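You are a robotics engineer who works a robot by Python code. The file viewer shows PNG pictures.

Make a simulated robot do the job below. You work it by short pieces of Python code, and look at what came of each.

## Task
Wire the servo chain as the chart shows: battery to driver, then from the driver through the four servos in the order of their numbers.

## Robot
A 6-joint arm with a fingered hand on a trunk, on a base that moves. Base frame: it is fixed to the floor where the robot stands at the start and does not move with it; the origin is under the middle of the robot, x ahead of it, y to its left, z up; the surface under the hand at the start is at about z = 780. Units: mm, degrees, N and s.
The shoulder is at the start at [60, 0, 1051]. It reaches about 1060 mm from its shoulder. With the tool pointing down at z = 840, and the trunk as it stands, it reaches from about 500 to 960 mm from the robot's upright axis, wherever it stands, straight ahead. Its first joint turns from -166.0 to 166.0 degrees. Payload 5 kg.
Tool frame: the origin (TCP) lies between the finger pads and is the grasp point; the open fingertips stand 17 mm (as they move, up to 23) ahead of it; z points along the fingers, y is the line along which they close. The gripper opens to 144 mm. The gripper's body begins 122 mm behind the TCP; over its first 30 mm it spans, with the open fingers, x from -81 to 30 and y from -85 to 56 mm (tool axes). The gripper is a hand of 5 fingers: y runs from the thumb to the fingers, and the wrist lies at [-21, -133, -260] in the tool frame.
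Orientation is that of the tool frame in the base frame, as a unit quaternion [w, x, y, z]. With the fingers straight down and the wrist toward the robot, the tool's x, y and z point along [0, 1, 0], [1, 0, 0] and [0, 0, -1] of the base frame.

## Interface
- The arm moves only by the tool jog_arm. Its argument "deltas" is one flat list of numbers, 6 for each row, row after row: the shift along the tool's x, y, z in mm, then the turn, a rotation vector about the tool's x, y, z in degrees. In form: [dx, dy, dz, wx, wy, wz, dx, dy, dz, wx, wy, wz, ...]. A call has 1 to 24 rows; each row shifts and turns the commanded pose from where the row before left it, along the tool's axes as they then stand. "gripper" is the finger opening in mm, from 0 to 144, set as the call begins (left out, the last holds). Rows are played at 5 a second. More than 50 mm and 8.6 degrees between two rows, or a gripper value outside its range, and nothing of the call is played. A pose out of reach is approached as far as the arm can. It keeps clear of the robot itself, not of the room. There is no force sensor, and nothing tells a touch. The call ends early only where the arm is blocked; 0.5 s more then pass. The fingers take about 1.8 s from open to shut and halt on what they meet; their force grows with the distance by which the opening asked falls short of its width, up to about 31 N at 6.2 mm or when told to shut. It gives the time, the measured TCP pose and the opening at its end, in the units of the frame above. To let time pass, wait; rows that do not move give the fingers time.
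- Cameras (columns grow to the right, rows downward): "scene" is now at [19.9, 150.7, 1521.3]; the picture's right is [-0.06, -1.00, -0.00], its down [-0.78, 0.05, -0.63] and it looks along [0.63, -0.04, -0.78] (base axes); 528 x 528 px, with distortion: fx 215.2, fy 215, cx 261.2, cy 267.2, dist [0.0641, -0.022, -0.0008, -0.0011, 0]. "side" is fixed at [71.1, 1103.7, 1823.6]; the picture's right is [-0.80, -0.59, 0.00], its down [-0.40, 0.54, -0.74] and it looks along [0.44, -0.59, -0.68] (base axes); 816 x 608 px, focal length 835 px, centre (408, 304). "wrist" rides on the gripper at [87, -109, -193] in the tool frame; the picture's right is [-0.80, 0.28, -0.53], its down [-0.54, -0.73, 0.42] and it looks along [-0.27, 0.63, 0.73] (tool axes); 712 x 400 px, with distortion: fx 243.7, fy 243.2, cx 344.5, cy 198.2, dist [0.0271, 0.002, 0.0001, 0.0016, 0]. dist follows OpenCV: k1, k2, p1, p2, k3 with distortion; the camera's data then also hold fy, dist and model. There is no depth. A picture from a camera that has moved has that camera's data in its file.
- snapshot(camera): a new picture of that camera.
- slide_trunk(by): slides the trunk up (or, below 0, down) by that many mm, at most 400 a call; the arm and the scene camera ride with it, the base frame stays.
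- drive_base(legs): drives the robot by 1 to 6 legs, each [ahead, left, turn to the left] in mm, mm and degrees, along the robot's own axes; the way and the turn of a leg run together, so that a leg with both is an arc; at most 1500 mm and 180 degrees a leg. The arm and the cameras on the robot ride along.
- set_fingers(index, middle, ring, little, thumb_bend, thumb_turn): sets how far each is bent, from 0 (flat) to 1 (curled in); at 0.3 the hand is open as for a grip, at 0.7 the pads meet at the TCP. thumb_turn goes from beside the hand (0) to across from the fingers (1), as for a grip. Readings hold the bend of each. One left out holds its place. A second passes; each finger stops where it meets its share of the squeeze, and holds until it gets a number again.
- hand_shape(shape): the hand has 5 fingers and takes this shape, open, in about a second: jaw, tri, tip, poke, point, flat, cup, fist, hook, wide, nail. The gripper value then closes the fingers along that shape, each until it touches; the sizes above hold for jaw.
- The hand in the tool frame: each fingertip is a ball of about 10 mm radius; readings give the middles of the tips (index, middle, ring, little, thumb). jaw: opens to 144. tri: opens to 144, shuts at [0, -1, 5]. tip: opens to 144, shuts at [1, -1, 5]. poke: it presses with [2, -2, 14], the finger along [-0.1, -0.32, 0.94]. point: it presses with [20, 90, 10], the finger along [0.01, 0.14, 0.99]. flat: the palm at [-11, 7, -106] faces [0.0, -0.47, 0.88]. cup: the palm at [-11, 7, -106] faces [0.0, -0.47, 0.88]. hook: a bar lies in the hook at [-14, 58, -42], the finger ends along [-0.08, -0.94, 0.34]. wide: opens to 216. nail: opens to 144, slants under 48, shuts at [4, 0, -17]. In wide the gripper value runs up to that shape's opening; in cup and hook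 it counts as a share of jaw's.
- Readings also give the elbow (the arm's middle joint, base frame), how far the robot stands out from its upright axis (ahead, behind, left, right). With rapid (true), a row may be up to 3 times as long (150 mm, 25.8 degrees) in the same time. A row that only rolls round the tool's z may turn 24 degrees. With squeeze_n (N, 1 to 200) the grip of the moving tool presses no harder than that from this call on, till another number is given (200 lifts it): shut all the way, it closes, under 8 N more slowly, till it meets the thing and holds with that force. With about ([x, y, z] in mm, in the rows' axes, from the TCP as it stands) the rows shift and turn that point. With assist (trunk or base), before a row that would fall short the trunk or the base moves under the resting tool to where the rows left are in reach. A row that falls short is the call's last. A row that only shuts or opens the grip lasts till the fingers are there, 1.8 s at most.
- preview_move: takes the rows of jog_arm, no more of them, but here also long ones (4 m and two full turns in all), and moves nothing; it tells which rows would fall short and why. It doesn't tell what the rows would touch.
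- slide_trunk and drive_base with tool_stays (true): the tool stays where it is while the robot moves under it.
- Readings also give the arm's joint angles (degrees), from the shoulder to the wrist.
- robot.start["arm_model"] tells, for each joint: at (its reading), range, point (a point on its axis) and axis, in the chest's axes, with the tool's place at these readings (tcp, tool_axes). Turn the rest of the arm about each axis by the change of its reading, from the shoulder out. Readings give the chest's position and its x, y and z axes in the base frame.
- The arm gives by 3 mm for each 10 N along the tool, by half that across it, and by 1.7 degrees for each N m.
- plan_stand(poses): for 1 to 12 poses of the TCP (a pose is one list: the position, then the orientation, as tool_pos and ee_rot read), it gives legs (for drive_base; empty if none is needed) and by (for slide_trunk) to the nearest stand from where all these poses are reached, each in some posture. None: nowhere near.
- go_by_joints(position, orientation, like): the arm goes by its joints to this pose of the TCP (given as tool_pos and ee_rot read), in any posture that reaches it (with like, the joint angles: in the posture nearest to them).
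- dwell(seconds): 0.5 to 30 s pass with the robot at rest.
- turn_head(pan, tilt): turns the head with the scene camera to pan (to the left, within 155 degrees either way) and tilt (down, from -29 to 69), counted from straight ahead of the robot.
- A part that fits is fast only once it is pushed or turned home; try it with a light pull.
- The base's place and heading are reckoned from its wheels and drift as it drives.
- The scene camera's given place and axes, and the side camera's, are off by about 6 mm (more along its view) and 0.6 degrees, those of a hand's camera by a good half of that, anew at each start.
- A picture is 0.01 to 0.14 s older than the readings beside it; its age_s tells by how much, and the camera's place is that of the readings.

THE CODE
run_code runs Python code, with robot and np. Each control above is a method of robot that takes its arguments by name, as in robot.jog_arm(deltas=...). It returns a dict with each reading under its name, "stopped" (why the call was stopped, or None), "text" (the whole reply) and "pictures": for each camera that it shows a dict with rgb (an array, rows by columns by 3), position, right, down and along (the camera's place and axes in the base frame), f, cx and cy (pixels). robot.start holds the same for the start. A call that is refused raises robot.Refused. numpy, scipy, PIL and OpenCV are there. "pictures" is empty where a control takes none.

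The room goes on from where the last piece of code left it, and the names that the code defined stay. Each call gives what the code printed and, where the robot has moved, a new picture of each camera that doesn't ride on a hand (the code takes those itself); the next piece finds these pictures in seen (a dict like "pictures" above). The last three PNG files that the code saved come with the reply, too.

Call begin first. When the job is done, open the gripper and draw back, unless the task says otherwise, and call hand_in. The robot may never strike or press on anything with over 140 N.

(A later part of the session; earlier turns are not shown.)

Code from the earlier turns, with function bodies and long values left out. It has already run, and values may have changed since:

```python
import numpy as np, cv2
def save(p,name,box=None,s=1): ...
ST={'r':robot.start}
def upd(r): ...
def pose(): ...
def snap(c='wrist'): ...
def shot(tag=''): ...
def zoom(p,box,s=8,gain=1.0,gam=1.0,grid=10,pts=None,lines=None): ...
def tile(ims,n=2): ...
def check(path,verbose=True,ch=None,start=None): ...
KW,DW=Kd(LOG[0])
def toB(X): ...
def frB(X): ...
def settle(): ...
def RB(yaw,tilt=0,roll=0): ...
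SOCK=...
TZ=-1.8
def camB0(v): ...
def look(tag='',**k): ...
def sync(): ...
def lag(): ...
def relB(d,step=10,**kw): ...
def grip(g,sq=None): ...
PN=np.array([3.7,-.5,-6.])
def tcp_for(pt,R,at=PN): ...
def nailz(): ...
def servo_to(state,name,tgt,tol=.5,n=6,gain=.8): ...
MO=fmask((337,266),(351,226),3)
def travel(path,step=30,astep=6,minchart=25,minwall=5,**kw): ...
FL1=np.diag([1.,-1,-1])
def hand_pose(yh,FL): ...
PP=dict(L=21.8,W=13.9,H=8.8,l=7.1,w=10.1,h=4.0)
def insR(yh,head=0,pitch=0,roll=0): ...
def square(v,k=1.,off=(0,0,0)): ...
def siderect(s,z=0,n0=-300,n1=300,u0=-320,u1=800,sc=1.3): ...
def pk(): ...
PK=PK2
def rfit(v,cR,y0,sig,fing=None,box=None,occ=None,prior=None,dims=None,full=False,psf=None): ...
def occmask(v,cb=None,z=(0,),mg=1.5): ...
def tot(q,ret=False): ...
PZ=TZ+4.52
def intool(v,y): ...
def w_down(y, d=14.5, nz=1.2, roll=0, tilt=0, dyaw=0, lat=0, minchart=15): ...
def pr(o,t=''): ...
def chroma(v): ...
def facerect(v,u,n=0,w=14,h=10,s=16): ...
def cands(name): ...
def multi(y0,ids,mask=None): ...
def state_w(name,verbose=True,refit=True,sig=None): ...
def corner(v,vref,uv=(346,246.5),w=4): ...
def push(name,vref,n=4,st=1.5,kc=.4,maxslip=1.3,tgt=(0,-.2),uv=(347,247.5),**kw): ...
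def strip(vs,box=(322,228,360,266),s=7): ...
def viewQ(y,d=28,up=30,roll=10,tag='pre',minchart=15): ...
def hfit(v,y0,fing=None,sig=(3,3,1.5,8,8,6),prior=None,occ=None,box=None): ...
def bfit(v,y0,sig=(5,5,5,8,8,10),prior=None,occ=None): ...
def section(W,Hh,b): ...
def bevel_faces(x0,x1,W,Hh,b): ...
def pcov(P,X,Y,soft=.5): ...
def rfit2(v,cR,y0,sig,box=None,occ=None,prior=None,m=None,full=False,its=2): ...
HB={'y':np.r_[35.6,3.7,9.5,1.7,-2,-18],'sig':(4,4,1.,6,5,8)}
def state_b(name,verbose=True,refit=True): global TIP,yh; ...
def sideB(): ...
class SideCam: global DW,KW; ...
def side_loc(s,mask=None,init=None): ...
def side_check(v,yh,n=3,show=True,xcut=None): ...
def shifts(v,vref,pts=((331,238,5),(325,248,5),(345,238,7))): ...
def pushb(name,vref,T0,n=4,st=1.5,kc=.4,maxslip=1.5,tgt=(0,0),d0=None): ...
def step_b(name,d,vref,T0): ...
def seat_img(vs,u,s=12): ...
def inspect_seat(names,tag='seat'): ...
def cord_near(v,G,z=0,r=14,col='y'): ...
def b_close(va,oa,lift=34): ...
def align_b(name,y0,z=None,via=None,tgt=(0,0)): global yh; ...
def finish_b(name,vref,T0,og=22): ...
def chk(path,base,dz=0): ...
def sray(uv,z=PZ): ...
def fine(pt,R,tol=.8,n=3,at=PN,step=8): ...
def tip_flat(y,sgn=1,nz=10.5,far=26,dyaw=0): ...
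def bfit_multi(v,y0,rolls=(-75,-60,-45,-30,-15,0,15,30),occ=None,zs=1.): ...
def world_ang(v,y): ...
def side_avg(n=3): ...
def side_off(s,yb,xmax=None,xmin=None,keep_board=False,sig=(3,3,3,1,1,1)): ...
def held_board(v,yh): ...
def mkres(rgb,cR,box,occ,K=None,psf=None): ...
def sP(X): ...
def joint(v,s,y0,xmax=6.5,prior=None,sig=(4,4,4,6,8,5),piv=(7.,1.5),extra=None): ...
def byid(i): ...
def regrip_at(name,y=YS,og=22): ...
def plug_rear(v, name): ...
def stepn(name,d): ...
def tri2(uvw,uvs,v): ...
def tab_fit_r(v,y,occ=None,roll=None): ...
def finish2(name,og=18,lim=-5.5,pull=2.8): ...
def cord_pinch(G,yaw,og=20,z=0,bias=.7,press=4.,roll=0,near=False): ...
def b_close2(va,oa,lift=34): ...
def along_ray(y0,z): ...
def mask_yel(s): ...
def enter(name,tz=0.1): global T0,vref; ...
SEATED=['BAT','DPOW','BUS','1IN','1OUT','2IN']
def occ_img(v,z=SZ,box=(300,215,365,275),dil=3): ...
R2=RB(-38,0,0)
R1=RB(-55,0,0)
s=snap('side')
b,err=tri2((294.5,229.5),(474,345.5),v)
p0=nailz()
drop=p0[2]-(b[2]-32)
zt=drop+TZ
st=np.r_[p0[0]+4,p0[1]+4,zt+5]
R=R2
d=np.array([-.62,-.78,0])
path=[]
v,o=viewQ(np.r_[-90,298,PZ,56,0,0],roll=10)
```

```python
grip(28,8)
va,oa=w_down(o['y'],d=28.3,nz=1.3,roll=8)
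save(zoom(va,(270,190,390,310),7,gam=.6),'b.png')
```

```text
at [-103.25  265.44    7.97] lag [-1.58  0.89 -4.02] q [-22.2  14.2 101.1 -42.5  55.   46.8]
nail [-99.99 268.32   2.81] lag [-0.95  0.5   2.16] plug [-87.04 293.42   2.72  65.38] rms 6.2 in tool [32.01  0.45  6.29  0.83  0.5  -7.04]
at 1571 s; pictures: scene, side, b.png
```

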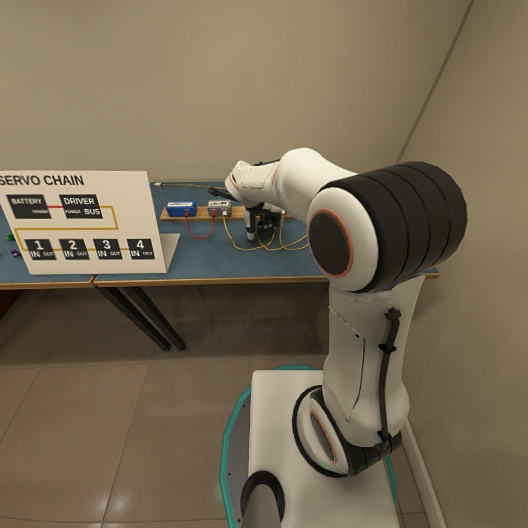

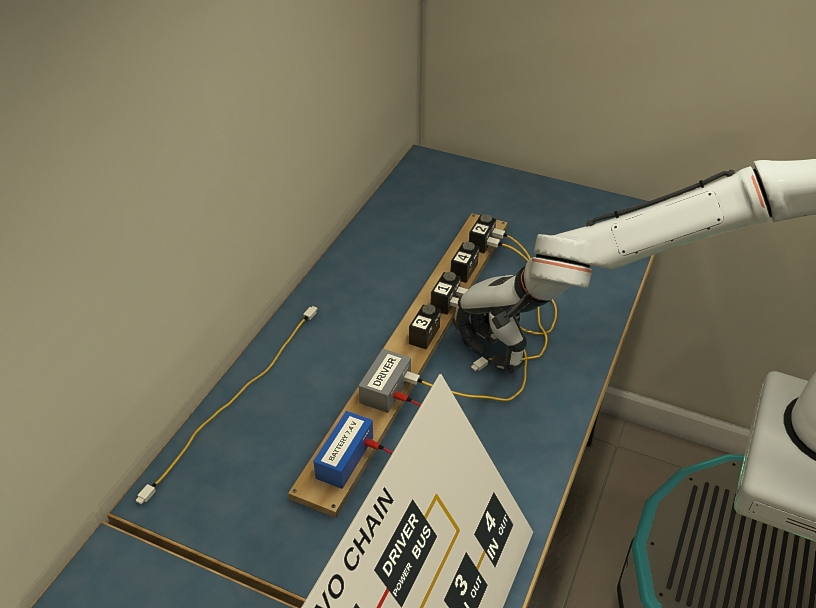

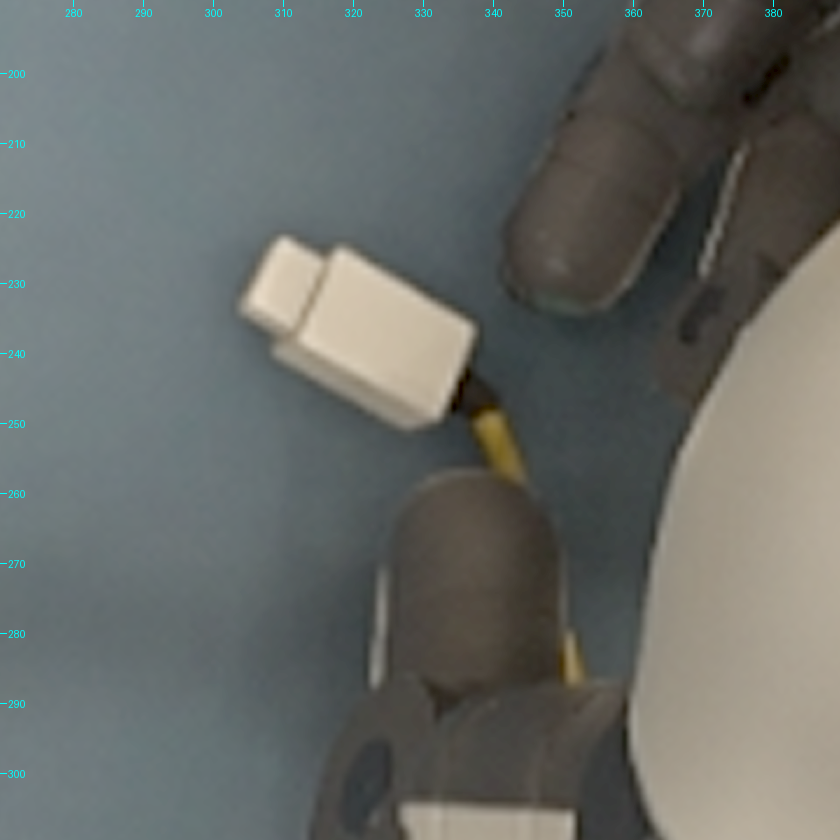

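```python
vb,vc,oc=b_close2(va,oa,lift=28)
save(tile([zoom(x,(285,205,365,275),7,gam=.6) for x in (va,vb,vc)],3),'b.png')
```

```text
shut [34.8, -0.1, 7.5, 1.4, 1.3, -9.5] rms 4.8 fing [] gap 2.8
lift [36.2, 1.3, 7.5, 0.7, 2.1, -14.1] rms 5.6 fing [] gap 0.0
at 1576 s; pictures: scene, side, b.png
```

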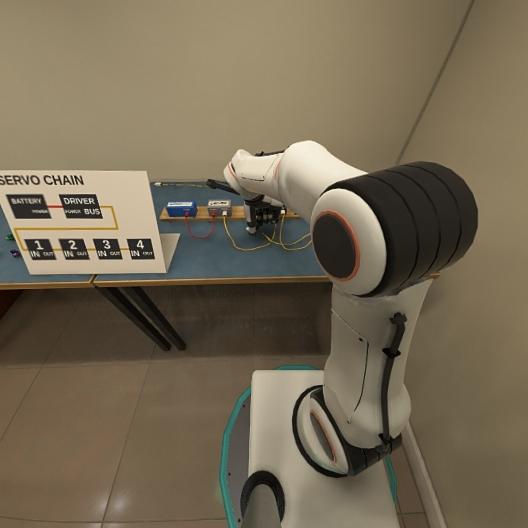

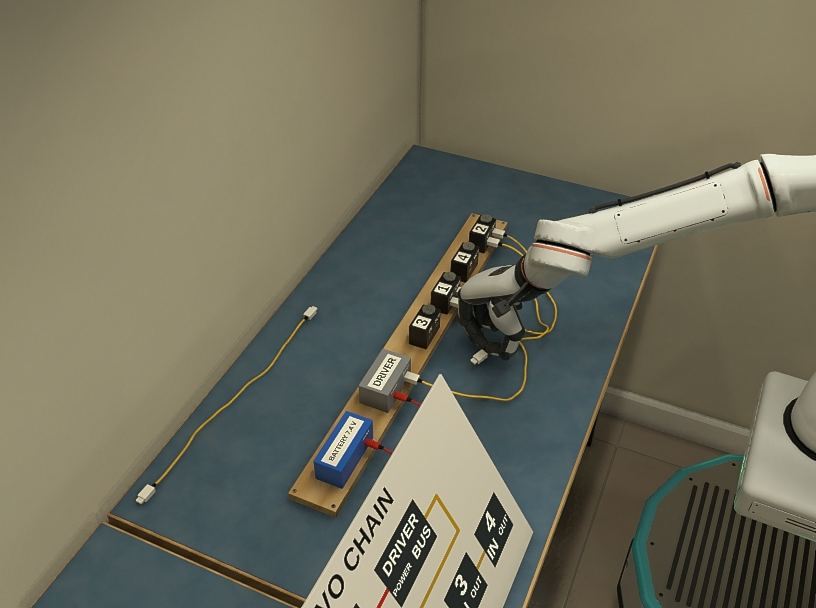

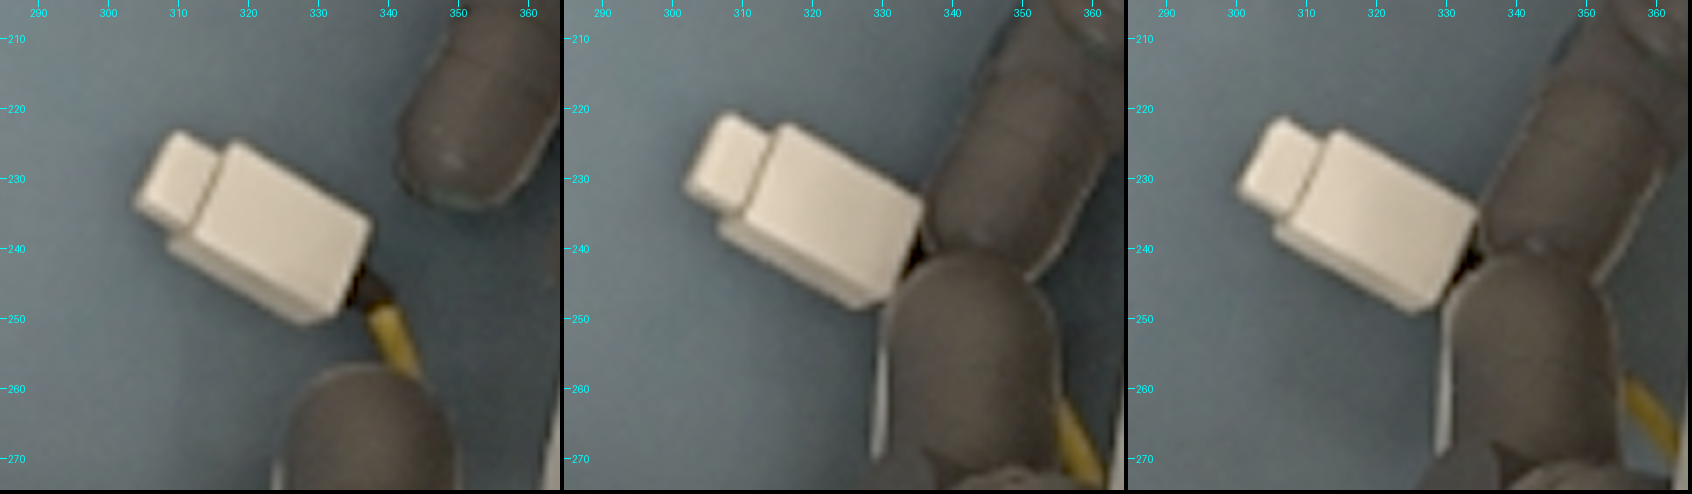

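```python
y0=along_ray(oc['y'],6.5);yh=y0
HB.update(y=y0.copy(),prior=y0.copy(),sig=(4,4,.15,6,4,8))
R=insR(yh,0,0,8);Fh,Rh=hand_pose(yh,FL1);T=Fh+Rh[:,0]*PP['l']
travel([((-100,272,42),RB(-50,0,12)),(tcp_for([-36,283,40],R,T),R)],step=6,astep=2)
v,e=state_b('3IN');s=side_avg(4)
yj,im=joint(v,s,HB['y'],xmax=5.5,piv=(6.5,3),extra=mask_yel(s));print(np.round(held_board(v,yj),1));save(im,'b.png');save(v,'c.png',s=1.5)
```

```text
at [-82.09 286.62  30.67] lag [-3.47  0.94 -1.99] q [-21.7  27.5  77.4 -43.5  95.5  85.9]
570 tip [-39.8, -3.1, 0.7] ypr [-0.5, -0.1, 5.7] yh [35.7, 0.2, 6.5, 0.1, 1.0, -16.2] tcp [-82.7, -0.1, -6.1] rms 5.1 lag [-3.5, 0.9, -2.0]
joint [35.4, -0.2, 6.0, -0.9, 2.6, -15.7] sd [0.1, 0.2, 0.2, 0.9, 1.4, 1.2] rms [5.2 6.1] pivot z 7.1
[-47.5 281.9  35.3  -0.8   1.6   6.3]
at 1585 s; pictures: scene, side, b.png, c.png
```

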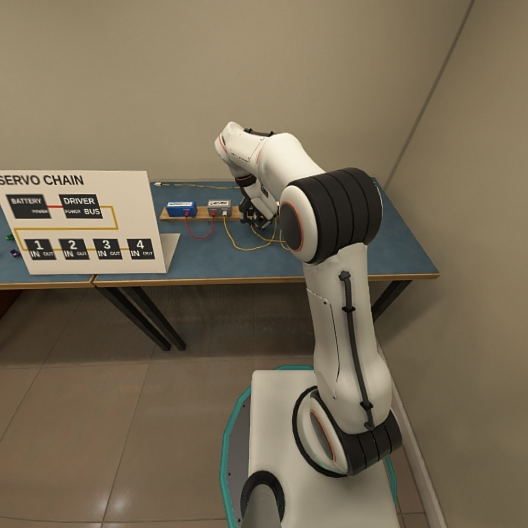

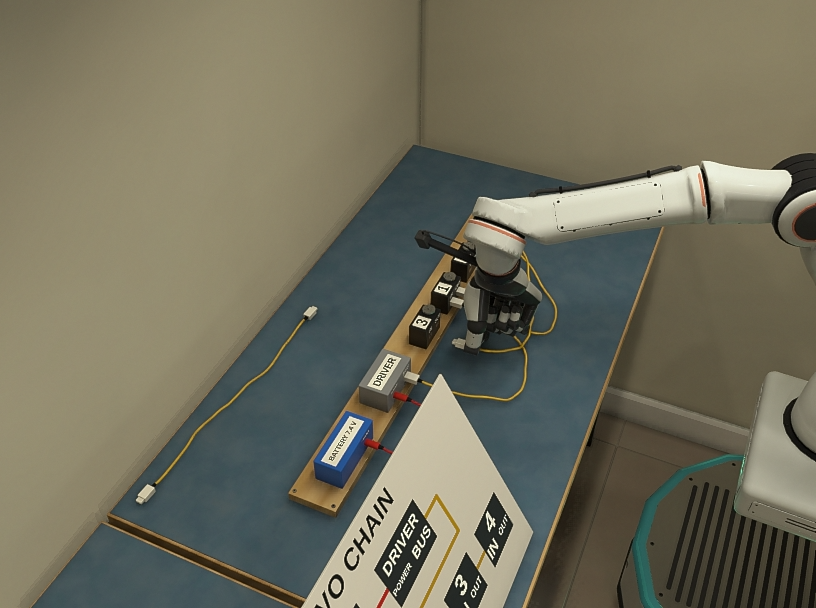

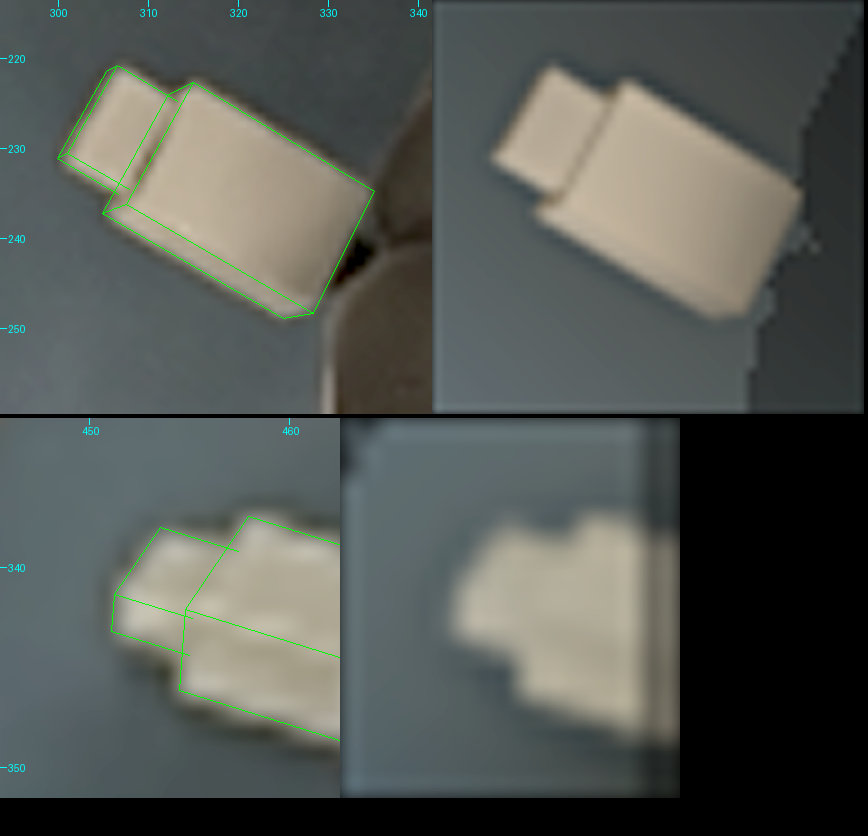

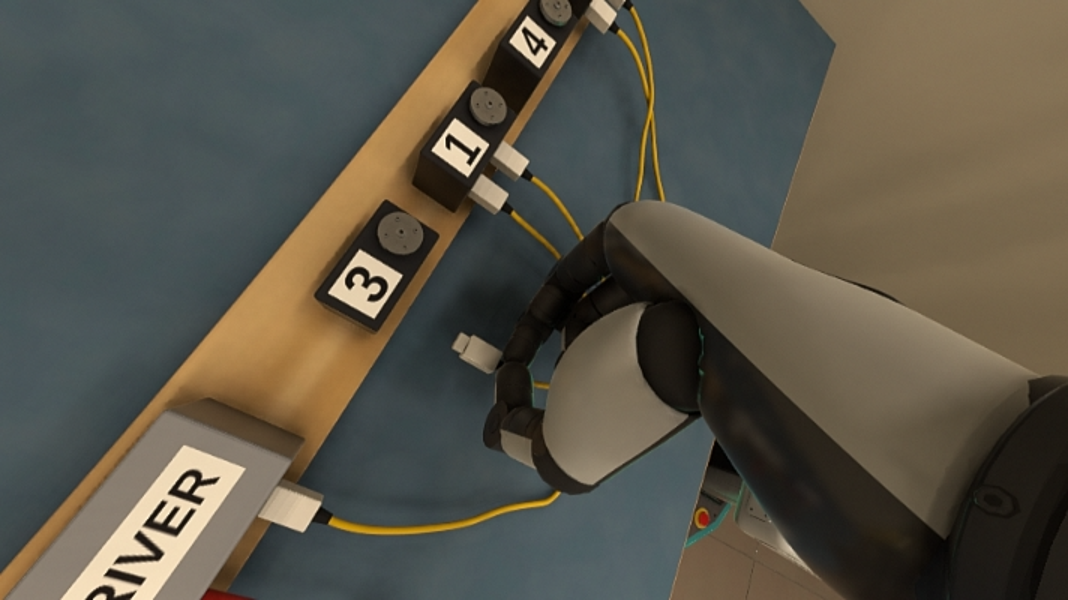

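```python
HB.update(y=yj.copy(),prior=yj.copy(),sig=(3,3,.1,5,1.5,2))
v,e=state_b('3IN');square(v)
v,e=servo_to(state_b,'3IN',[-16,0,0],tol=.8,n=2)
if abs(v['ang']).max()>1.2:square(v);v,e=state_b('3IN')
save(enter('3IN'),'b.png')
```

```text
571 tip [-39.9, -3.2, 0.0] ypr [-0.6, 0.8, 6.1] yh [35.5, -0.1, 6.0, -0.4, 1.9, -15.8] tcp [-82.7, -0.1, -6.0] rms 5.1 lag [-3.5, 0.9, -2.0]
572 tip [-38.0, -3.6, -0.2] ypr [-0.3, 0.4, 0.8] yh [35.7, -0.2, 6.0, -0.6, 2.7, -15.1] tcp [-80.8, -1.4, -7.3] rms 4.4 lag [-1.6, 0.2, -3.1]
573 tip [-18.0, 0.3, -1.0] ypr [-0.1, 0.2, 0.7] yh [35.6, -0.2, 6.0, -0.4, 2.4, -15.1] tcp [-60.7, 2.4, -8.1] rms 3.8 lag [-3.5, 0.0, -4.3]
574 tip [-16.5, 0.1, -0.1] ypr [-0.0, 0.1, 0.8] yh [35.6, -0.2, 6.0, -0.4, 2.4, -15.1] tcp [-59.1, 2.1, -7.2] rms 4.5 lag [-2.9, 1.1, -4.1]
575 tip [-16.5, 0.1, -0.1] ypr [0.0, -0.1, 0.8] yh [35.6, -0.2, 6.0, -0.3, 2.3, -15.0] tcp [-59.2, 2.1, -7.3] rms 4.5 lag [-2.9, 1.1, -4.1]
576 tip [-9.0, -0.7, 0.9] ypr [0.1, -0.2, 0.8] yh [35.5, -0.2, 6.0, -0.2, 2.2, -15.0] tcp [-51.6, 1.3, -6.3] rms 4.9 lag [-3.6, 0.4, -3.0]
577 tip [-8.1, 0.2, -0.2] ypr [0.2, -0.2, 1.0] yh [35.5, -0.2, 6.0, -0.1, 2.2, -14.9] tcp [-50.8, 2.2, -7.4] rms 5.4 lag [-4.8, -0.6, -3.8]
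578 tip [-8.1, 0.2, -0.2] ypr [0.1, -0.2, 1.0] yh [35.5, -0.2, 6.0, -0.2, 2.2, -14.9] tcp [-50.8, 2.2, -7.4] rms 5.4 lag [-4.8, -0.6, -3.8]
579 tip [-1.2, -0.2, -1.2] ypr [0.0, 0.0, 0.9] yh [35.5, -0.2, 6.0, -0.2, 2.4, -14.9] tcp [-43.8, 1.9, -8.4] rms 5.7 lag [-2.4, 0.8, -3.8]
580 tip [-1.4, 0.6, -0.5] ypr [0.0, 0.2, 0.9] yh [35.5, -0.2, 6.0, -0.2, 2.5, -14.9] tcp [-44.1, 2.7, -7.6] rms 5.9 lag [-2.7, 1.6, -5.3]
581 tip [-3.5, 0.3, 0.9] ypr [0.2, -0.3, 0.9] yh [35.5, -0.2, 6.0, 0.0, 2.1, -14.9] tcp [-46.1, 2.3, -6.3] rms 5.3 lag [-4.2, 1.1, -3.4]
582 tip [-2.0, -0.0, 0.7] ypr [-0.0, 0.1, 0.9] yh [35.5, -0.2, 6.0, -0.3, 2.3, -15.0] tcp [-44.6, 2.1, -6.3] rms 5.8 lag [-3.1, 0.4, -2.9]
583 tip [-1.9, 0.0, 0.8] ypr [0.0, -0.0, 0.9] yh [35.5, -0.2, 6.0, -0.2, 2.2, -14.9] tcp [-44.6, 2.1, -6.4] rms 5.9 lag [-2.9, 0.4, -2.4]
584 tip [-2.0, -0.3, -0.6] ypr [0.1, -0.2, 1.0] yh [35.5, -0.2, 6.0, -0.1, 2.2, -14.8] tcp [-44.7, 1.8, -7.8] rms 5.7 lag [-3.2, -0.4, -3.6]
585 rigid tip [-1.  -0.5  0.4] shift [[0.0, -0.0], [-0.0, -0.1], [0.1, -0.1]] slip -0.0 depth -1.0 lag [-3.9  1.  -3.5]
586 rigid tip [ 1.1  0.4 -0.3] shift [[0.3, -0.1], [0.4, -0.2], [0.1, -0.1]] slip 0.2 depth 0.8 lag [-3.1  0.7 -3.8]
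587 rigid tip [ 1.1 -0.   0. ] shift [[0.4, 0.2], [0.5, 0.1], [0.2, -0.1]] slip 0.4 depth 0.7 lag [-4.4  0.6 -3.3]
588 rigid tip [2.  0.2 0.1] shift [[0.7, 0.7], [1.1, 0.5], [0.1, 0.1]] slip 1.0 depth 1.0 lag [-4.6  1.9 -2.7]
589 rigid tip [4.4 0.5 0.3] shift [[1.1, 1.0], [1.3, 0.8], [0.2, 0.1]] slip 1.4 depth 3.0 lag [-4.4  0.9 -2.8]
590 rigid tip [ 5.1  0.7 -0.2] shift [[1.2, 1.1], [1.4, 0.8], [0.2, 0.0]] slip 1.5 depth 3.7 lag [-5.3  0.9 -3. ]
591 rigid tip [7.  0.  0.3] shift [[1.2, 1.2], [1.4, 1.2], [0.1, 0.1]] slip 1.6 depth 5.4 lag [-4.5  1.  -2.3]
at 1607 s; pictures: scene, side, b.png
```

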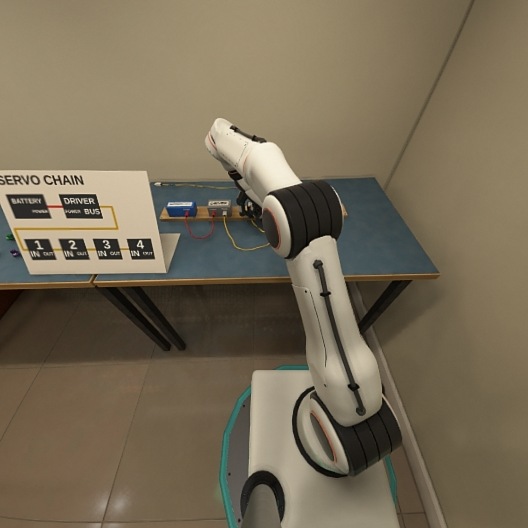

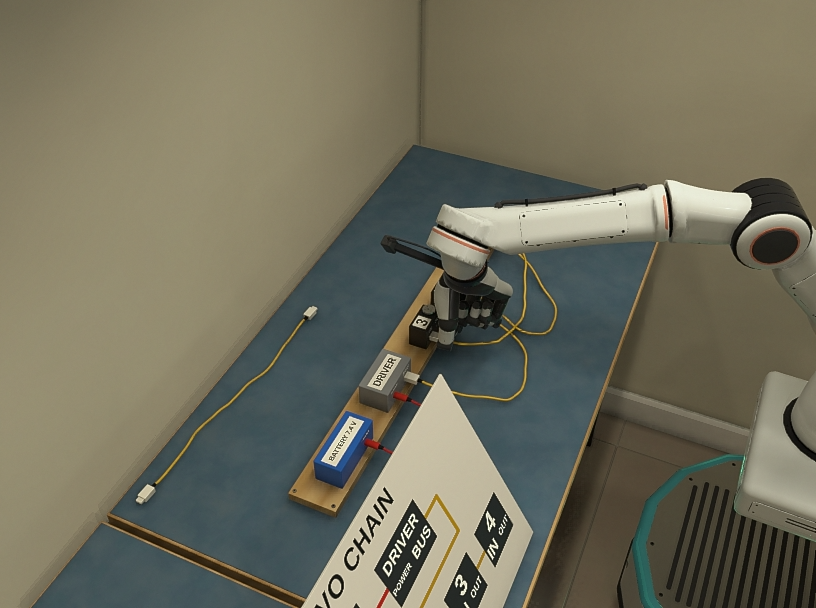

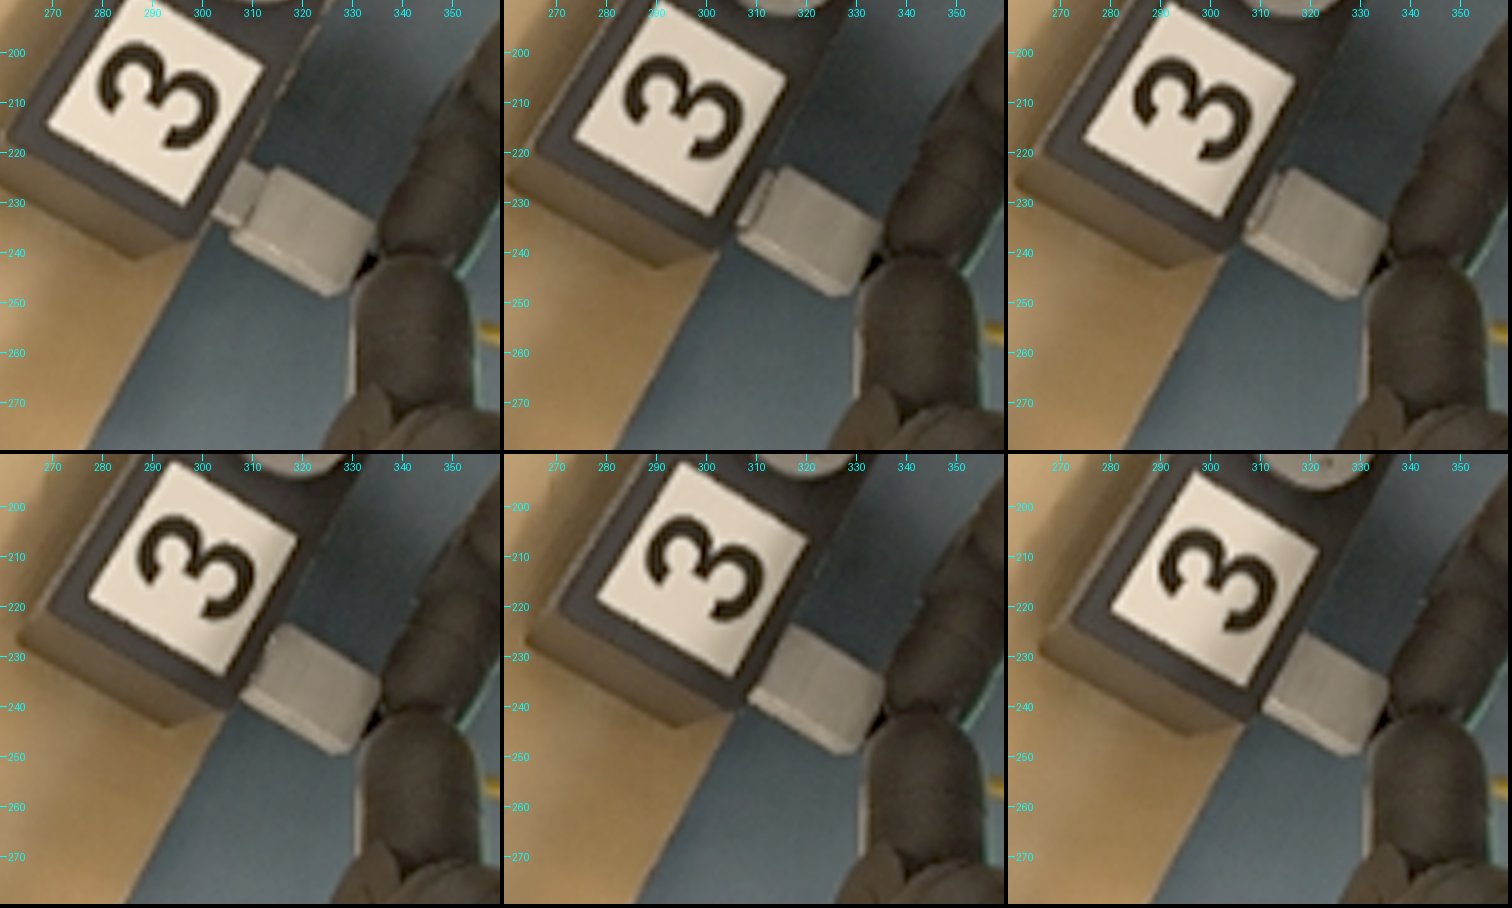

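```python
vs=finish2('3IN',og=20,lim=-7.5,pull=3.3);SEATED.append('3IN')
v=inspect_seat(['3IN']);print([round(plug_rear(v,n),1) for n in ('3IN','1IN','BUS')])
save(np.hstack([seat_img([v],SOCK[n],12) for n in ('3IN',)]),'b.png')
travel([((-100,130,200),RB(-10,0,5))],step=25)
s=side_avg(3);save(siderect(s,2,-310,300,-320,800,1.5),'c.png')
```

```text
592 tcp [-34.1   2.1  -7.9] rear -22.4 lag [-5.   0.6 -4. ]
593 tcp [-33.7   2.2  -7.3] rear -22.2 lag [-5.5  0.1 -3.4]
594 tcp [-33.    2.3  -7.6] rear -22.1 lag [-6.9  1.9 -3.4]
595 tcp [-32.8   2.2  -7.5] rear -22.6 lag [-9.3  1.1 -5.1]
596 tcp [-32.7   2.3  -7.5] rear -22.3 lag [-7.3  1.2 -5.1]
597 tcp [-32.9   2.1  -7.3] rear -22.2 lag [-5.3  1.  -4.8]
598 tcp [-33.5   2.1  -7.2] rear -22.3 lag [-3.5  0.7 -4.2]
599 tcp [-34.8   1.3  -7.2] rear -22.4 lag [-3.4  0.5 -3.8]
600 tcp [-35.9   1.3  -7.4] rear -22.5 lag [-2.4  0.8 -3.7]
601 tcp [-36.9   1.3  -7.5] rear -22.5 lag [-1.7  0.4 -4.1]
602 tcp [-37.    0.6  -6.7] rear -23.1 lag [-4.1 -0.1 -3.6]
603 tcp [-34.8   1.6  -6.6] rear -22.4 lag [-4.6  0.3 -3.1]
604 tcp [-34.4   1.5  -7. ] rear -22.3 lag [-6.3  0.2 -3.5]
605 tcp [-33.6   1.9  -7.1] rear -22.1 lag [-7.4  0.7 -2.9]
rear -22.600000000000094
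at [ 33.1  226.39  96.47] lag [-1.9   1.39 -3.53] q [ -9.4  32.   62.8 -18.1  68.  -19.3]
loc 1077 med 0.40 [-0.45, -0.42, -0.77, -0.06, 0.14, 0.09] tcp [31.85, 225.59, 94.86]
[np.float64(-22.5), np.float64(-22.6), np.float64(-22.6)]
at [-102.67  131.25  198.37] lag [-2.67  1.25 -1.63] q [ -4.7   2.1  90.  -26.1  66.6  -3. ]
at 1634 s; pictures: scene, side, b.png, c.png
```

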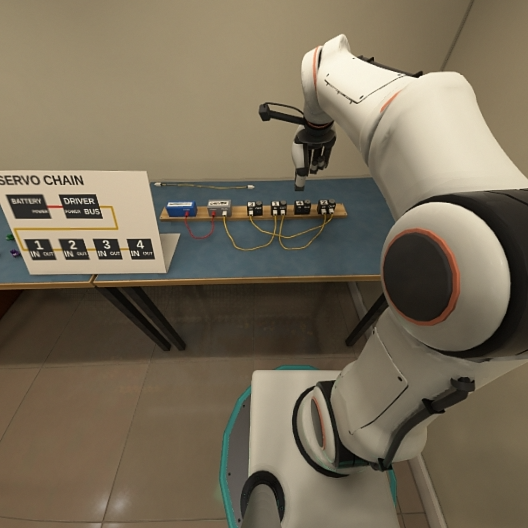

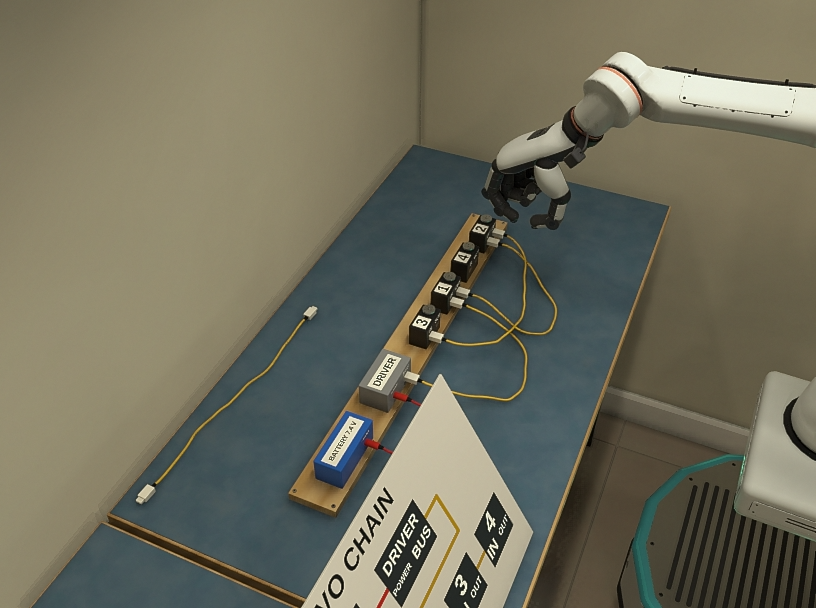

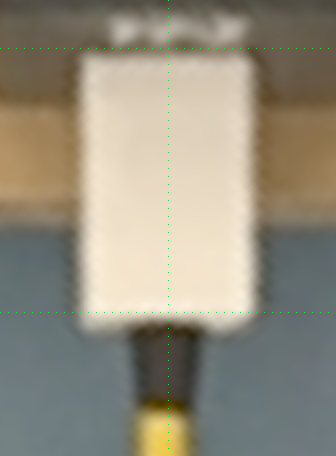

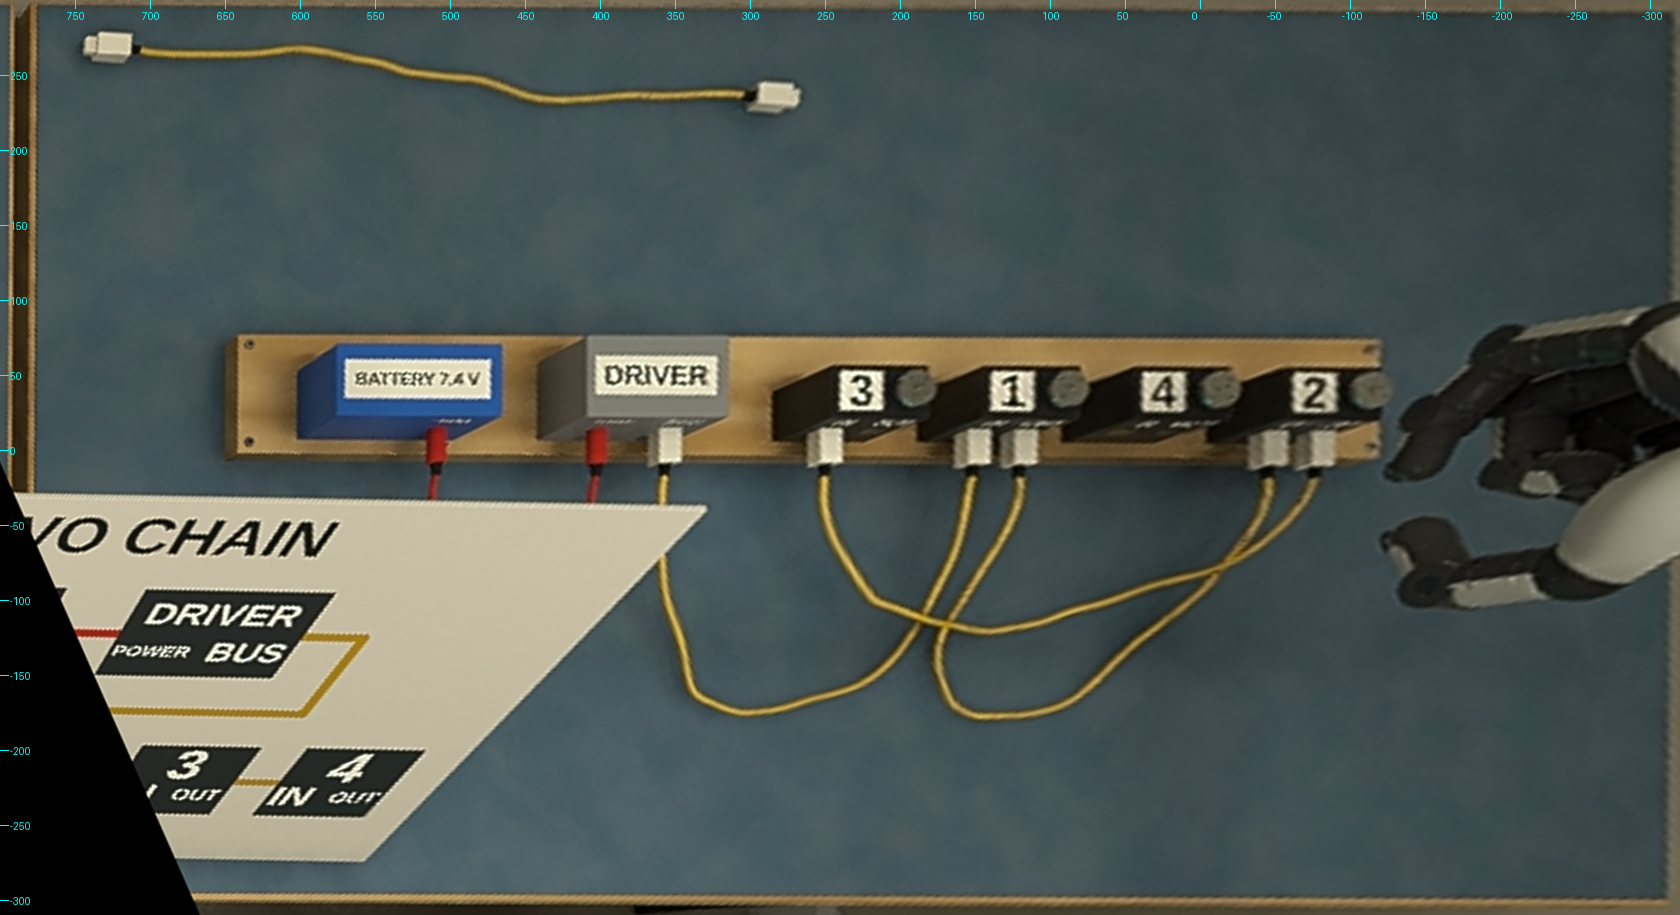

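```python
print(PK,PN)
for roll in (-20,-30):
    R=RB(0,0,roll);check([(frB(tcp_for(p,R,PK)),R) for p in [(150,285,140),(258,290,60),(258,290,1),(190,290,1)]])
R=RB(-5,0,0);check([(frB(tcp_for(p,R)),R) for p in [(150,285,140),(190,380,60),(190,380,0),(170,400,250),(150,400,430),(-240,380,430),(-240,380,340),(-230,0,120)]])
```

```text
[3.13 0.62 4.2 ] [ 3.7 -0.5 -6. ]
[790.32 295.12 923.87] q [-15.95  31.79  67.82 -35.5   31.15  25.05] ikerr 0.0 dq 4 {'chart': (187, 18), 'wallR': (428, 20), 'wallB': (93, 3)}
[894.59 323.69 843.87] q [-14.23  59.87  31.89 -29.59  38.78  13.62] ikerr 0.0 dq 11 {'chart': (195, 18), 'wallR': (428, 20), 'wallB': (-15, 3)}
[894.59 323.69 784.87] q [-14.23  60.03  39.81 -32.64  30.03  22.16] ikerr 0.0 dq 5 {'chart': (259, 18), 'wallR': (428, 20), 'wallB': (-15, 3)}
[828.25 308.77 784.87] q [-15.52  44.27  67.36 -49.5   19.44  46.23] ikerr 0.0 dq 11 {'chart': (225, 18), 'wallR': (428, 20), 'wallB': (7, 3)}
[789.71 294.99 923.46] q [-16.72  27.29  80.33 -71.36  17.6   67.85] ikerr 0.0 dq 15 {'chart': (175, 18), 'wallR': (428, 20), 'wallB': (106, 3)}
[893.99 323.55 843.46] q [-14.81  50.74  53.63 -58.15  17.61  53.62] ikerr 0.0 dq 7 {'chart': (184, 18), 'wallR': (428, 20), 'wallB': (-2, 3)}
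[893.99 323.55 784.46] q [-14.81  53.63  56.96 -80.34  14.53  78.04] ikerr 0.0 dq 13 {'chart': (254, 18), 'wallR': (428, 20), 'wallB': (-2, 3)}
[827.64 308.64 784.46] q [ -16.22   41.51   78.07 -117.46   17.03  115.49] ikerr 0.0 dq 16 {'chart': (223, 18), 'wallR': (428, 20), 'wallB': (21, 3)}
[792.59 295.02 914.13] q [-15.17  60.76  11.76 -36.26  84.85  -5.74] ikerr 3.3 dq 21 {'chart': (227, 18), 'wallR': (428, 20), 'wallB': (71, 3)}
[810.78 396.48 834.13] q [-21.22  68.26  11.76 -36.27  71.63   7.85] ikerr 23.8 dq 3 {'chart': (175, 18), 'wallR': (428, 20), 'wallB': (46, 3)}
[810.78 396.48 774.13] q [-21.23  72.33  11.76 -35.88  69.14   9.67] ikerr 19.5 dq 2 {'chart': (184, 18), 'wallR': (428, 20), 'wallB': (40, 3)}
[ 786.88  411.61 1024.13] q [-23.12  55.87  11.76 -38.52  77.13   5.36] ikerr 57.9 dq 2 {'chart': (158, 18), 'wallR': (428, 20), 'wallB': (44, 3)}
[ 767.37  407.22 1204.13] q [-23.74  45.4   11.76 -38.57  76.15   4.84] ikerr 105.3 dq 2 {'chart': (190, 18), 'wallR': (428, 20), 'wallB': (95, 3)}
[ 391.25  302.18 1204.13] q [-42.55   4.6   54.87 -62.9  113.21   1.22] ikerr 93.6 dq 21 {'chart': (230, 5), 'wallR': (428, 20), 'wallB': (157, 3)}
[ 391.25  302.18 1114.13] q [-42.56  -3.8   78.5  -54.58  94.4   16.71] ikerr 0.0 dq 9 {'chart': (205, 2), 'wallR': (428, 20), 'wallB': (458, 3)}
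[484.34 -66.38 894.13] q [ 18.94 -18.2  123.     2.28  46.64 -35.72] ikerr 0.0 dq 6 {'chart': (221, 2), 'wallR': (312, 10), 'wallB': (448, 3)}
at 1634 s; pictures: none, as the robot has not moved
```

```python
R=RB(0,0,-22);P1=[(tcp_for(p,R,PK),R) for p in [(150,285,140),(256,290,60),(256,290,1),(190,290,1)]]
R=RB(-5,0,0);P2=[(tcp_for(p,R),R) for p in [(150,285,140),(190,380,60),(190,380,0),(170,400,250),(120,400,430),(-240,380,430),(-240,380,340),(-230,0,120)]]
for base,dz in [((-620,250),0),((-620,250),100),((-660,200),100)]:
    print(base,dz);chk(P1,base,dz);chk(P2,base,dz)
```

```text
(-620, 250) 0
base (-620, 250) 0
   [148. 282. 144.] [-3, 8, 102, -9, 13, 3] err 0 dq 26 {'chart': 184, 'wallR': 431, 'wallB': 95}
   [254. 287.  64.] [-3, 28, 86, -13, 8, 10] err 0 dq 4 {'chart': 192, 'wallR': 573, 'wallB': -11}
   [254. 287.   5.] [-3, 32, 89, -76, 2, 76] err 0 dq 55 {'chart': 243, 'wallR': 573, 'wallB': -11}
   [188. 287.   5.] [-3, 22, 103, -163, 6, 161] err 0 dq 61 {'chart': 224, 'wallR': 573, 'wallB': 11}
base (-620, 250) 0
   [150. 281. 134.] [-4, 21, 76, -20, 54, -4] err 0 dq 24 {'chart': 229, 'wallR': 430, 'wallB': 68}
   [190. 376.  54.] [-12, 32, 72, -27, 48, 11] err 0 dq 3 {'chart': 182, 'wallR': 573, 'wallB': 28}
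   [190. 376.  -6.] [-12, 34, 77, -27, 40, 17] err 0 dq 4 {'chart': 171, 'wallR': 573, 'wallB': 28}
   [170. 396. 244.] [-15, 32, 44, -35, 81, -4] err 0 dq 7 {'chart': 173, 'wallR': 573, 'wallB': 30}
   [120. 396. 424.] [-16, 36, 12, -46, 109, -20] err 28 dq 14 {'chart': 235, 'wallR': 573, 'wallB': 55}
   [-240.  376.  424.] [-34, -24, 81, -58, 111, -5] err 18 dq 14 {'chart': 236, 'wallR': 517, 'wallB': 136}
   [-240.  376.  334.] [-34, -31, 101, -51, 96, 6] err 0 dq 7 {'chart': 205, 'wallR': 493, 'wallB': 458}
   [-230.   -4.  114.] [52, -19, 124, 17, 63, -80] err 0 dq 8 {'chart': 221, 'wallR': 312, 'wallB': 448}
(-620, 250) 100
base (-620, 250) 100
   [148. 282. 144.] [-3, 14, 109, 30, -3, -28] err 0 dq 35 {'chart': 184, 'wallR': 429, 'wallB': 95}
   [254. 287.  64.] [-3, 35, 90, 20, -5, -17] err 0 dq 8 {'chart': 192, 'wallR': 573, 'wallB': -11}
   [254. 287.   5.] [-3, 40, 91, 11, -12, -4] err 0 dq 9 {'chart': 246, 'wallR': 573, 'wallB': -11}
   [188. 287.   5.] [-3, 32, 105, 10, -19, 0] err 0 dq 5 {'chart': 224, 'wallR': 573, 'wallB': 11}
base (-620, 250) 100
   [150. 281. 134.] [-4, 24, 87, -18, 38, 3] err 0 dq 24 {'chart': 229, 'wallR': 428, 'wallB': 68}
   [190. 376.  54.] [-12, 36, 79, -28, 35, 21] err 0 dq 4 {'chart': 192, 'wallR': 573, 'wallB': 28}
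   [190. 376.  -6.] [-12, 40, 82, -31, 28, 28] err 0 dq 4 {'chart': 177, 'wallR': 573, 'wallB': 28}
   [170. 396. 244.] [-15, 28, 65, -30, 61, 7] err 0 dq 4 {'chart': 181, 'wallR': 573, 'wallB': 30}
   [120. 396. 424.] [-16, 28, 38, -40, 94, -10] err 0 dq 7 {'chart': 255, 'wallR': 573, 'wallB': 55}
   [-240.  376.  424.] [-34, -32, 103, -50, 95, 7] err 0 dq 11 {'chart': 236, 'wallR': 491, 'wallB': 126}
   [-240.  376.  334.] [-34, -37, 119, -46, 81, 17] err 0 dq 6 {'chart': 205, 'wallR': 476, 'wallB': 458}
   [-230.   -4.  114.] [52, -14, 134, 30, 49, -89] err 0 dq 9 {'chart': 221, 'wallR': 312, 'wallB': 448}
(-660, 200) 100
base (-660, 200) 100
   [148. 282. 144.] [-8, 20, 101, -87, 7, 87] err 0 dq 41 {'chart': 184, 'wallR': 380, 'wallB': 95}
   [254. 287.  64.] [-8, 41, 79, -87, 6, 87] err 0 dq 6 {'chart': 192, 'wallR': 523, 'wallB': -11}
   [254. 287.   5.] [-8, 46, 80, -137, 8, 136] err 0 dq 31 {'chart': 253, 'wallR': 523, 'wallB': -11}
   [188. 287.   5.] [-8, 37, 96, -158, 16, 155] err 0 dq 11 {'chart': 224, 'wallR': 523, 'wallB': 11}
base (-660, 200) 100
   [150. 281. 134.] [-8, 31, 76, -23, 43, 7] err 0 dq 24 {'chart': 229, 'wallR': 379, 'wallB': 68}
   [190. 376.  54.] [-16, 45, 65, -31, 43, 21] err 0 dq 3 {'chart': 193, 'wallR': 523, 'wallB': 28}
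   [190. 376.  -6.] [-16, 48, 67, -32, 36, 26] err 0 dq 4 {'chart': 181, 'wallR': 523, 'wallB': 28}
   [170. 396. 244.] [-18, 40, 47, -34, 70, 6] err 0 dq 5 {'chart': 183, 'wallR': 523, 'wallB': 30}
   [120. 396. 424.] [-19, 45, 12, -46, 104, -13] err 11 dq 17 {'chart': 255, 'wallR': 523, 'wallB': 55}
   [-240.  376.  424.] [-38, -23, 97, -52, 93, 13] err 0 dq 22 {'chart': 236, 'wallR': 463, 'wallB': 126}
   [-240.  376.  334.] [-38, -27, 113, -48, 79, 24] err 0 dq 6 {'chart': 205, 'wallR': 449, 'wallB': 458}
   [-230.   -4.  114.] [40, -16, 135, 28, 41, -75] err 0 dq 8 {'chart': 221, 'wallR': 312, 'wallB': 448}
at 1634 s; pictures: none, as the robot has not moved
```

```python
upd(robot.hand_shape(shape='poke'));settle();sync();print(ST['r']['fingertips'])
R=RB(0,0,-24)
travel([(tcp_for((60,250,150),R,PK),R),(tcp_for((205,290,70),R,PK),R)],step=20,astep=4)
v=look('poke',mask=MO,verbose=True);s=snap('side');save(v,'c.png',s=1.5)
p,Rm=pose();tip=toB(p+Rm@PK);print(tip)
L=[[sP([tip[0]+d,tip[1],z]) for z in (tip[2]-15,tip[2]+150)] for d in (0,20,40,60)]+[[sP([294,tip[1],z]) for z in (0,200)]]
save(zoom(s,(230,130,450,350),4,grid=20,lines=L),'b.png')
```

```text
[[2.9, 1.0, 4.7], [-12.9, -4.9, -67.2], [-35.0, -10.3, -77.7], [-53.3, -12.2, -87.6], [9.5, -4.1, -57.9]]
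at [202.29 286.45  70.87] lag [-0.43 -0.42 -2.72] q [-15.4  42.1  63.4 -46.5  21.8  40.8]
[204.46 289.58  67.26]
at 1642 s; pictures: scene, side, c.png, b.png
```

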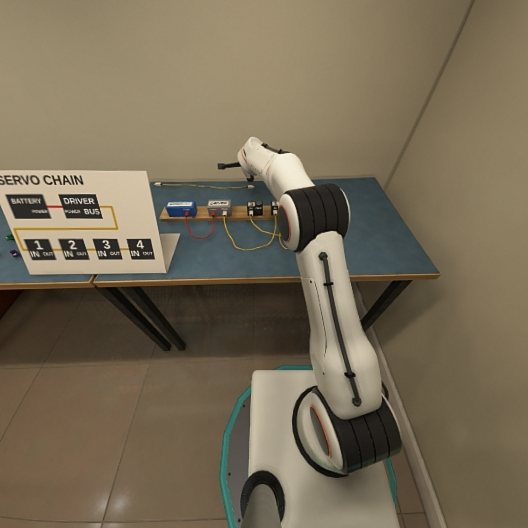

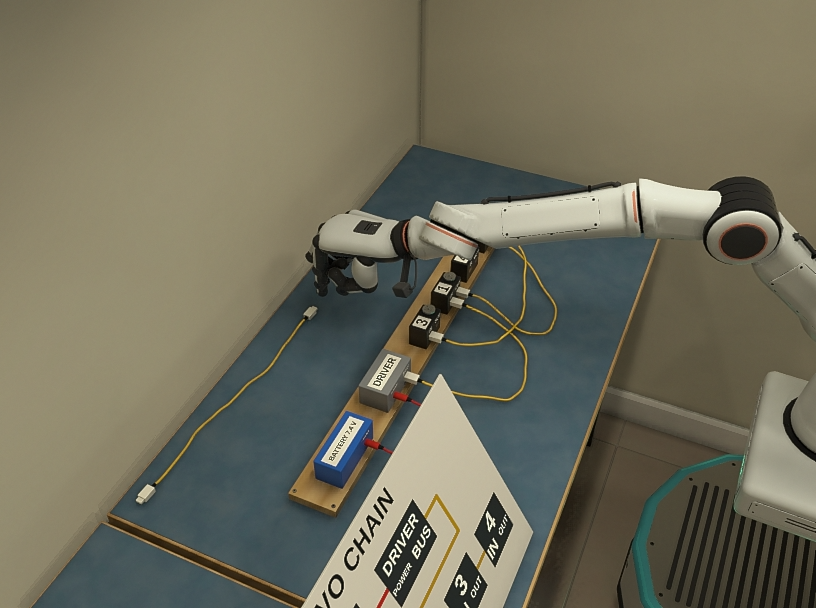

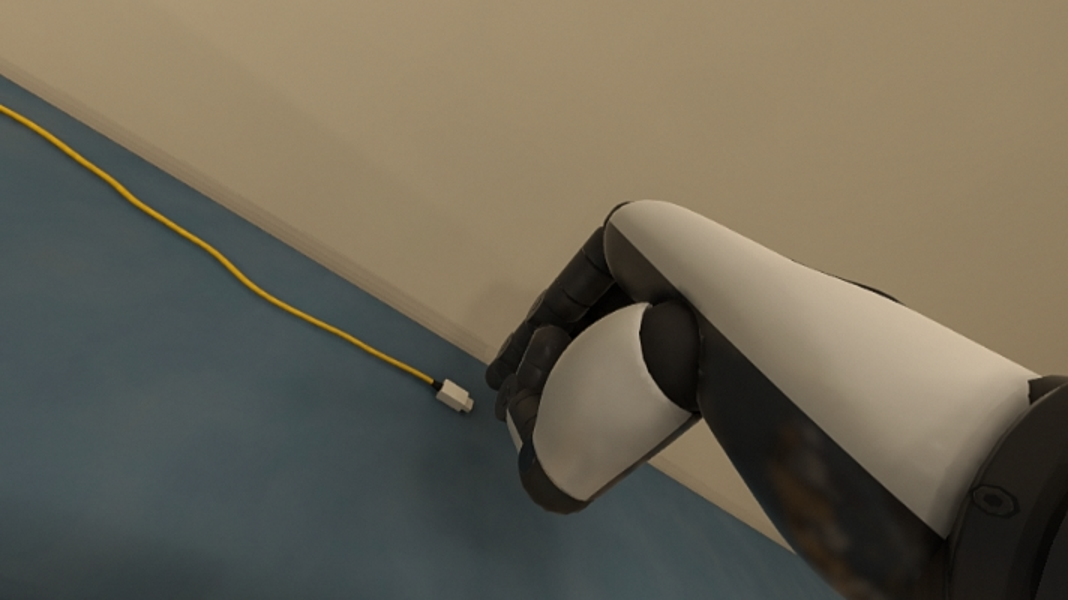

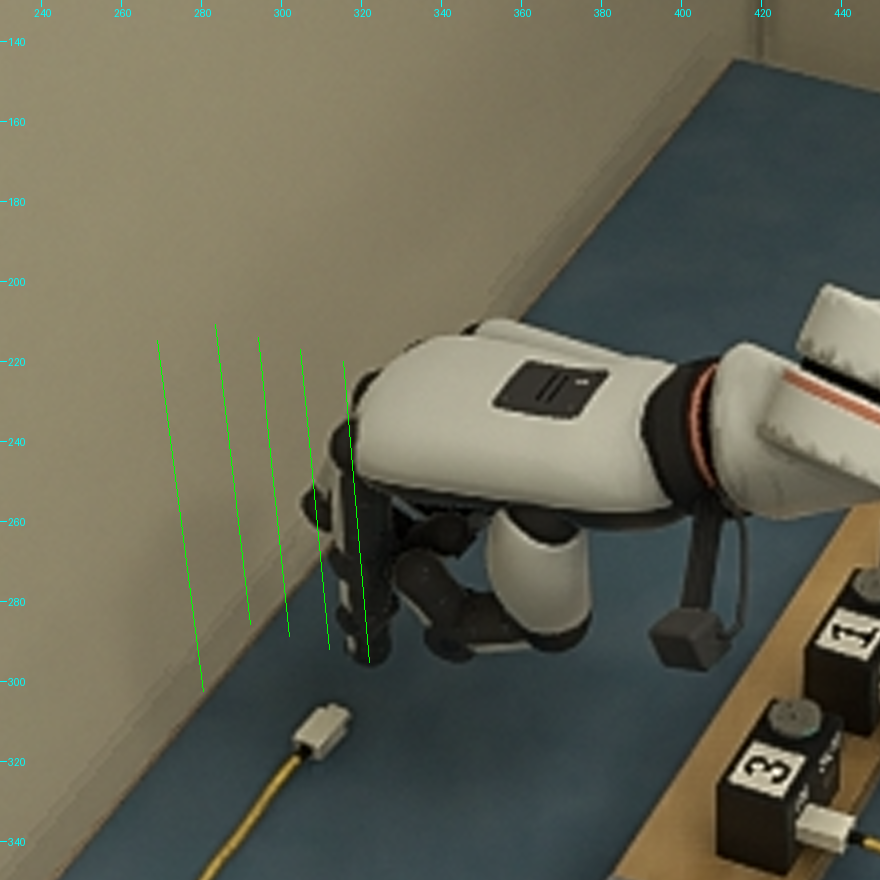

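```python
def wray(v,uv,z):
    c,R=camB0(v);n=cv2.undistortPoints(np.array([[uv]],float),KW,DW)[0,0];d=R@np.r_[n,1];return c+d*(z-c[2])/d[2]
print(wray(v,(291,256.7),2.7),wray(v,(312,270.5),2.7),wray(v,(270,245),0),'edge',wray(v,(300,225),TZ))
R=RB(0,0,-27)
b=wray(v,(291,256.7),2.7);G=np.array([b[0]+17,b[1]+6])
travel([(tcp_for((G[0],G[1],45),R,PK),R),(tcp_for((G[0],G[1],26),R,PK),R)],step=8,astep=3,minwall=-12)
print(fine([G[0],G[1],12],R,at=PK,n=2));v=shot('poke');s=snap('side');print(lag())
save(np.hstack([zoom(v,(260,190,380,310),6,gam=.6),zoom(s,(250,240,370,360),6,grid=20)]),'b.png')
```

```text
[235.19 306.5    2.7 ] [232.19 276.51   2.7 ] [238.08 333.8    0.  ] edge [302.17 306.65  -1.8 ]
at [250.33 307.73  27.47] lag [ 0.6  -1.64 -1.99] q [-16.3  53.9  51.1 -54.1  20.8  48.8]
[-1.25 -0.29  0.02]
[-0.14 -2.03 -2.33]
at 1648 s; pictures: scene, side, b.png
```

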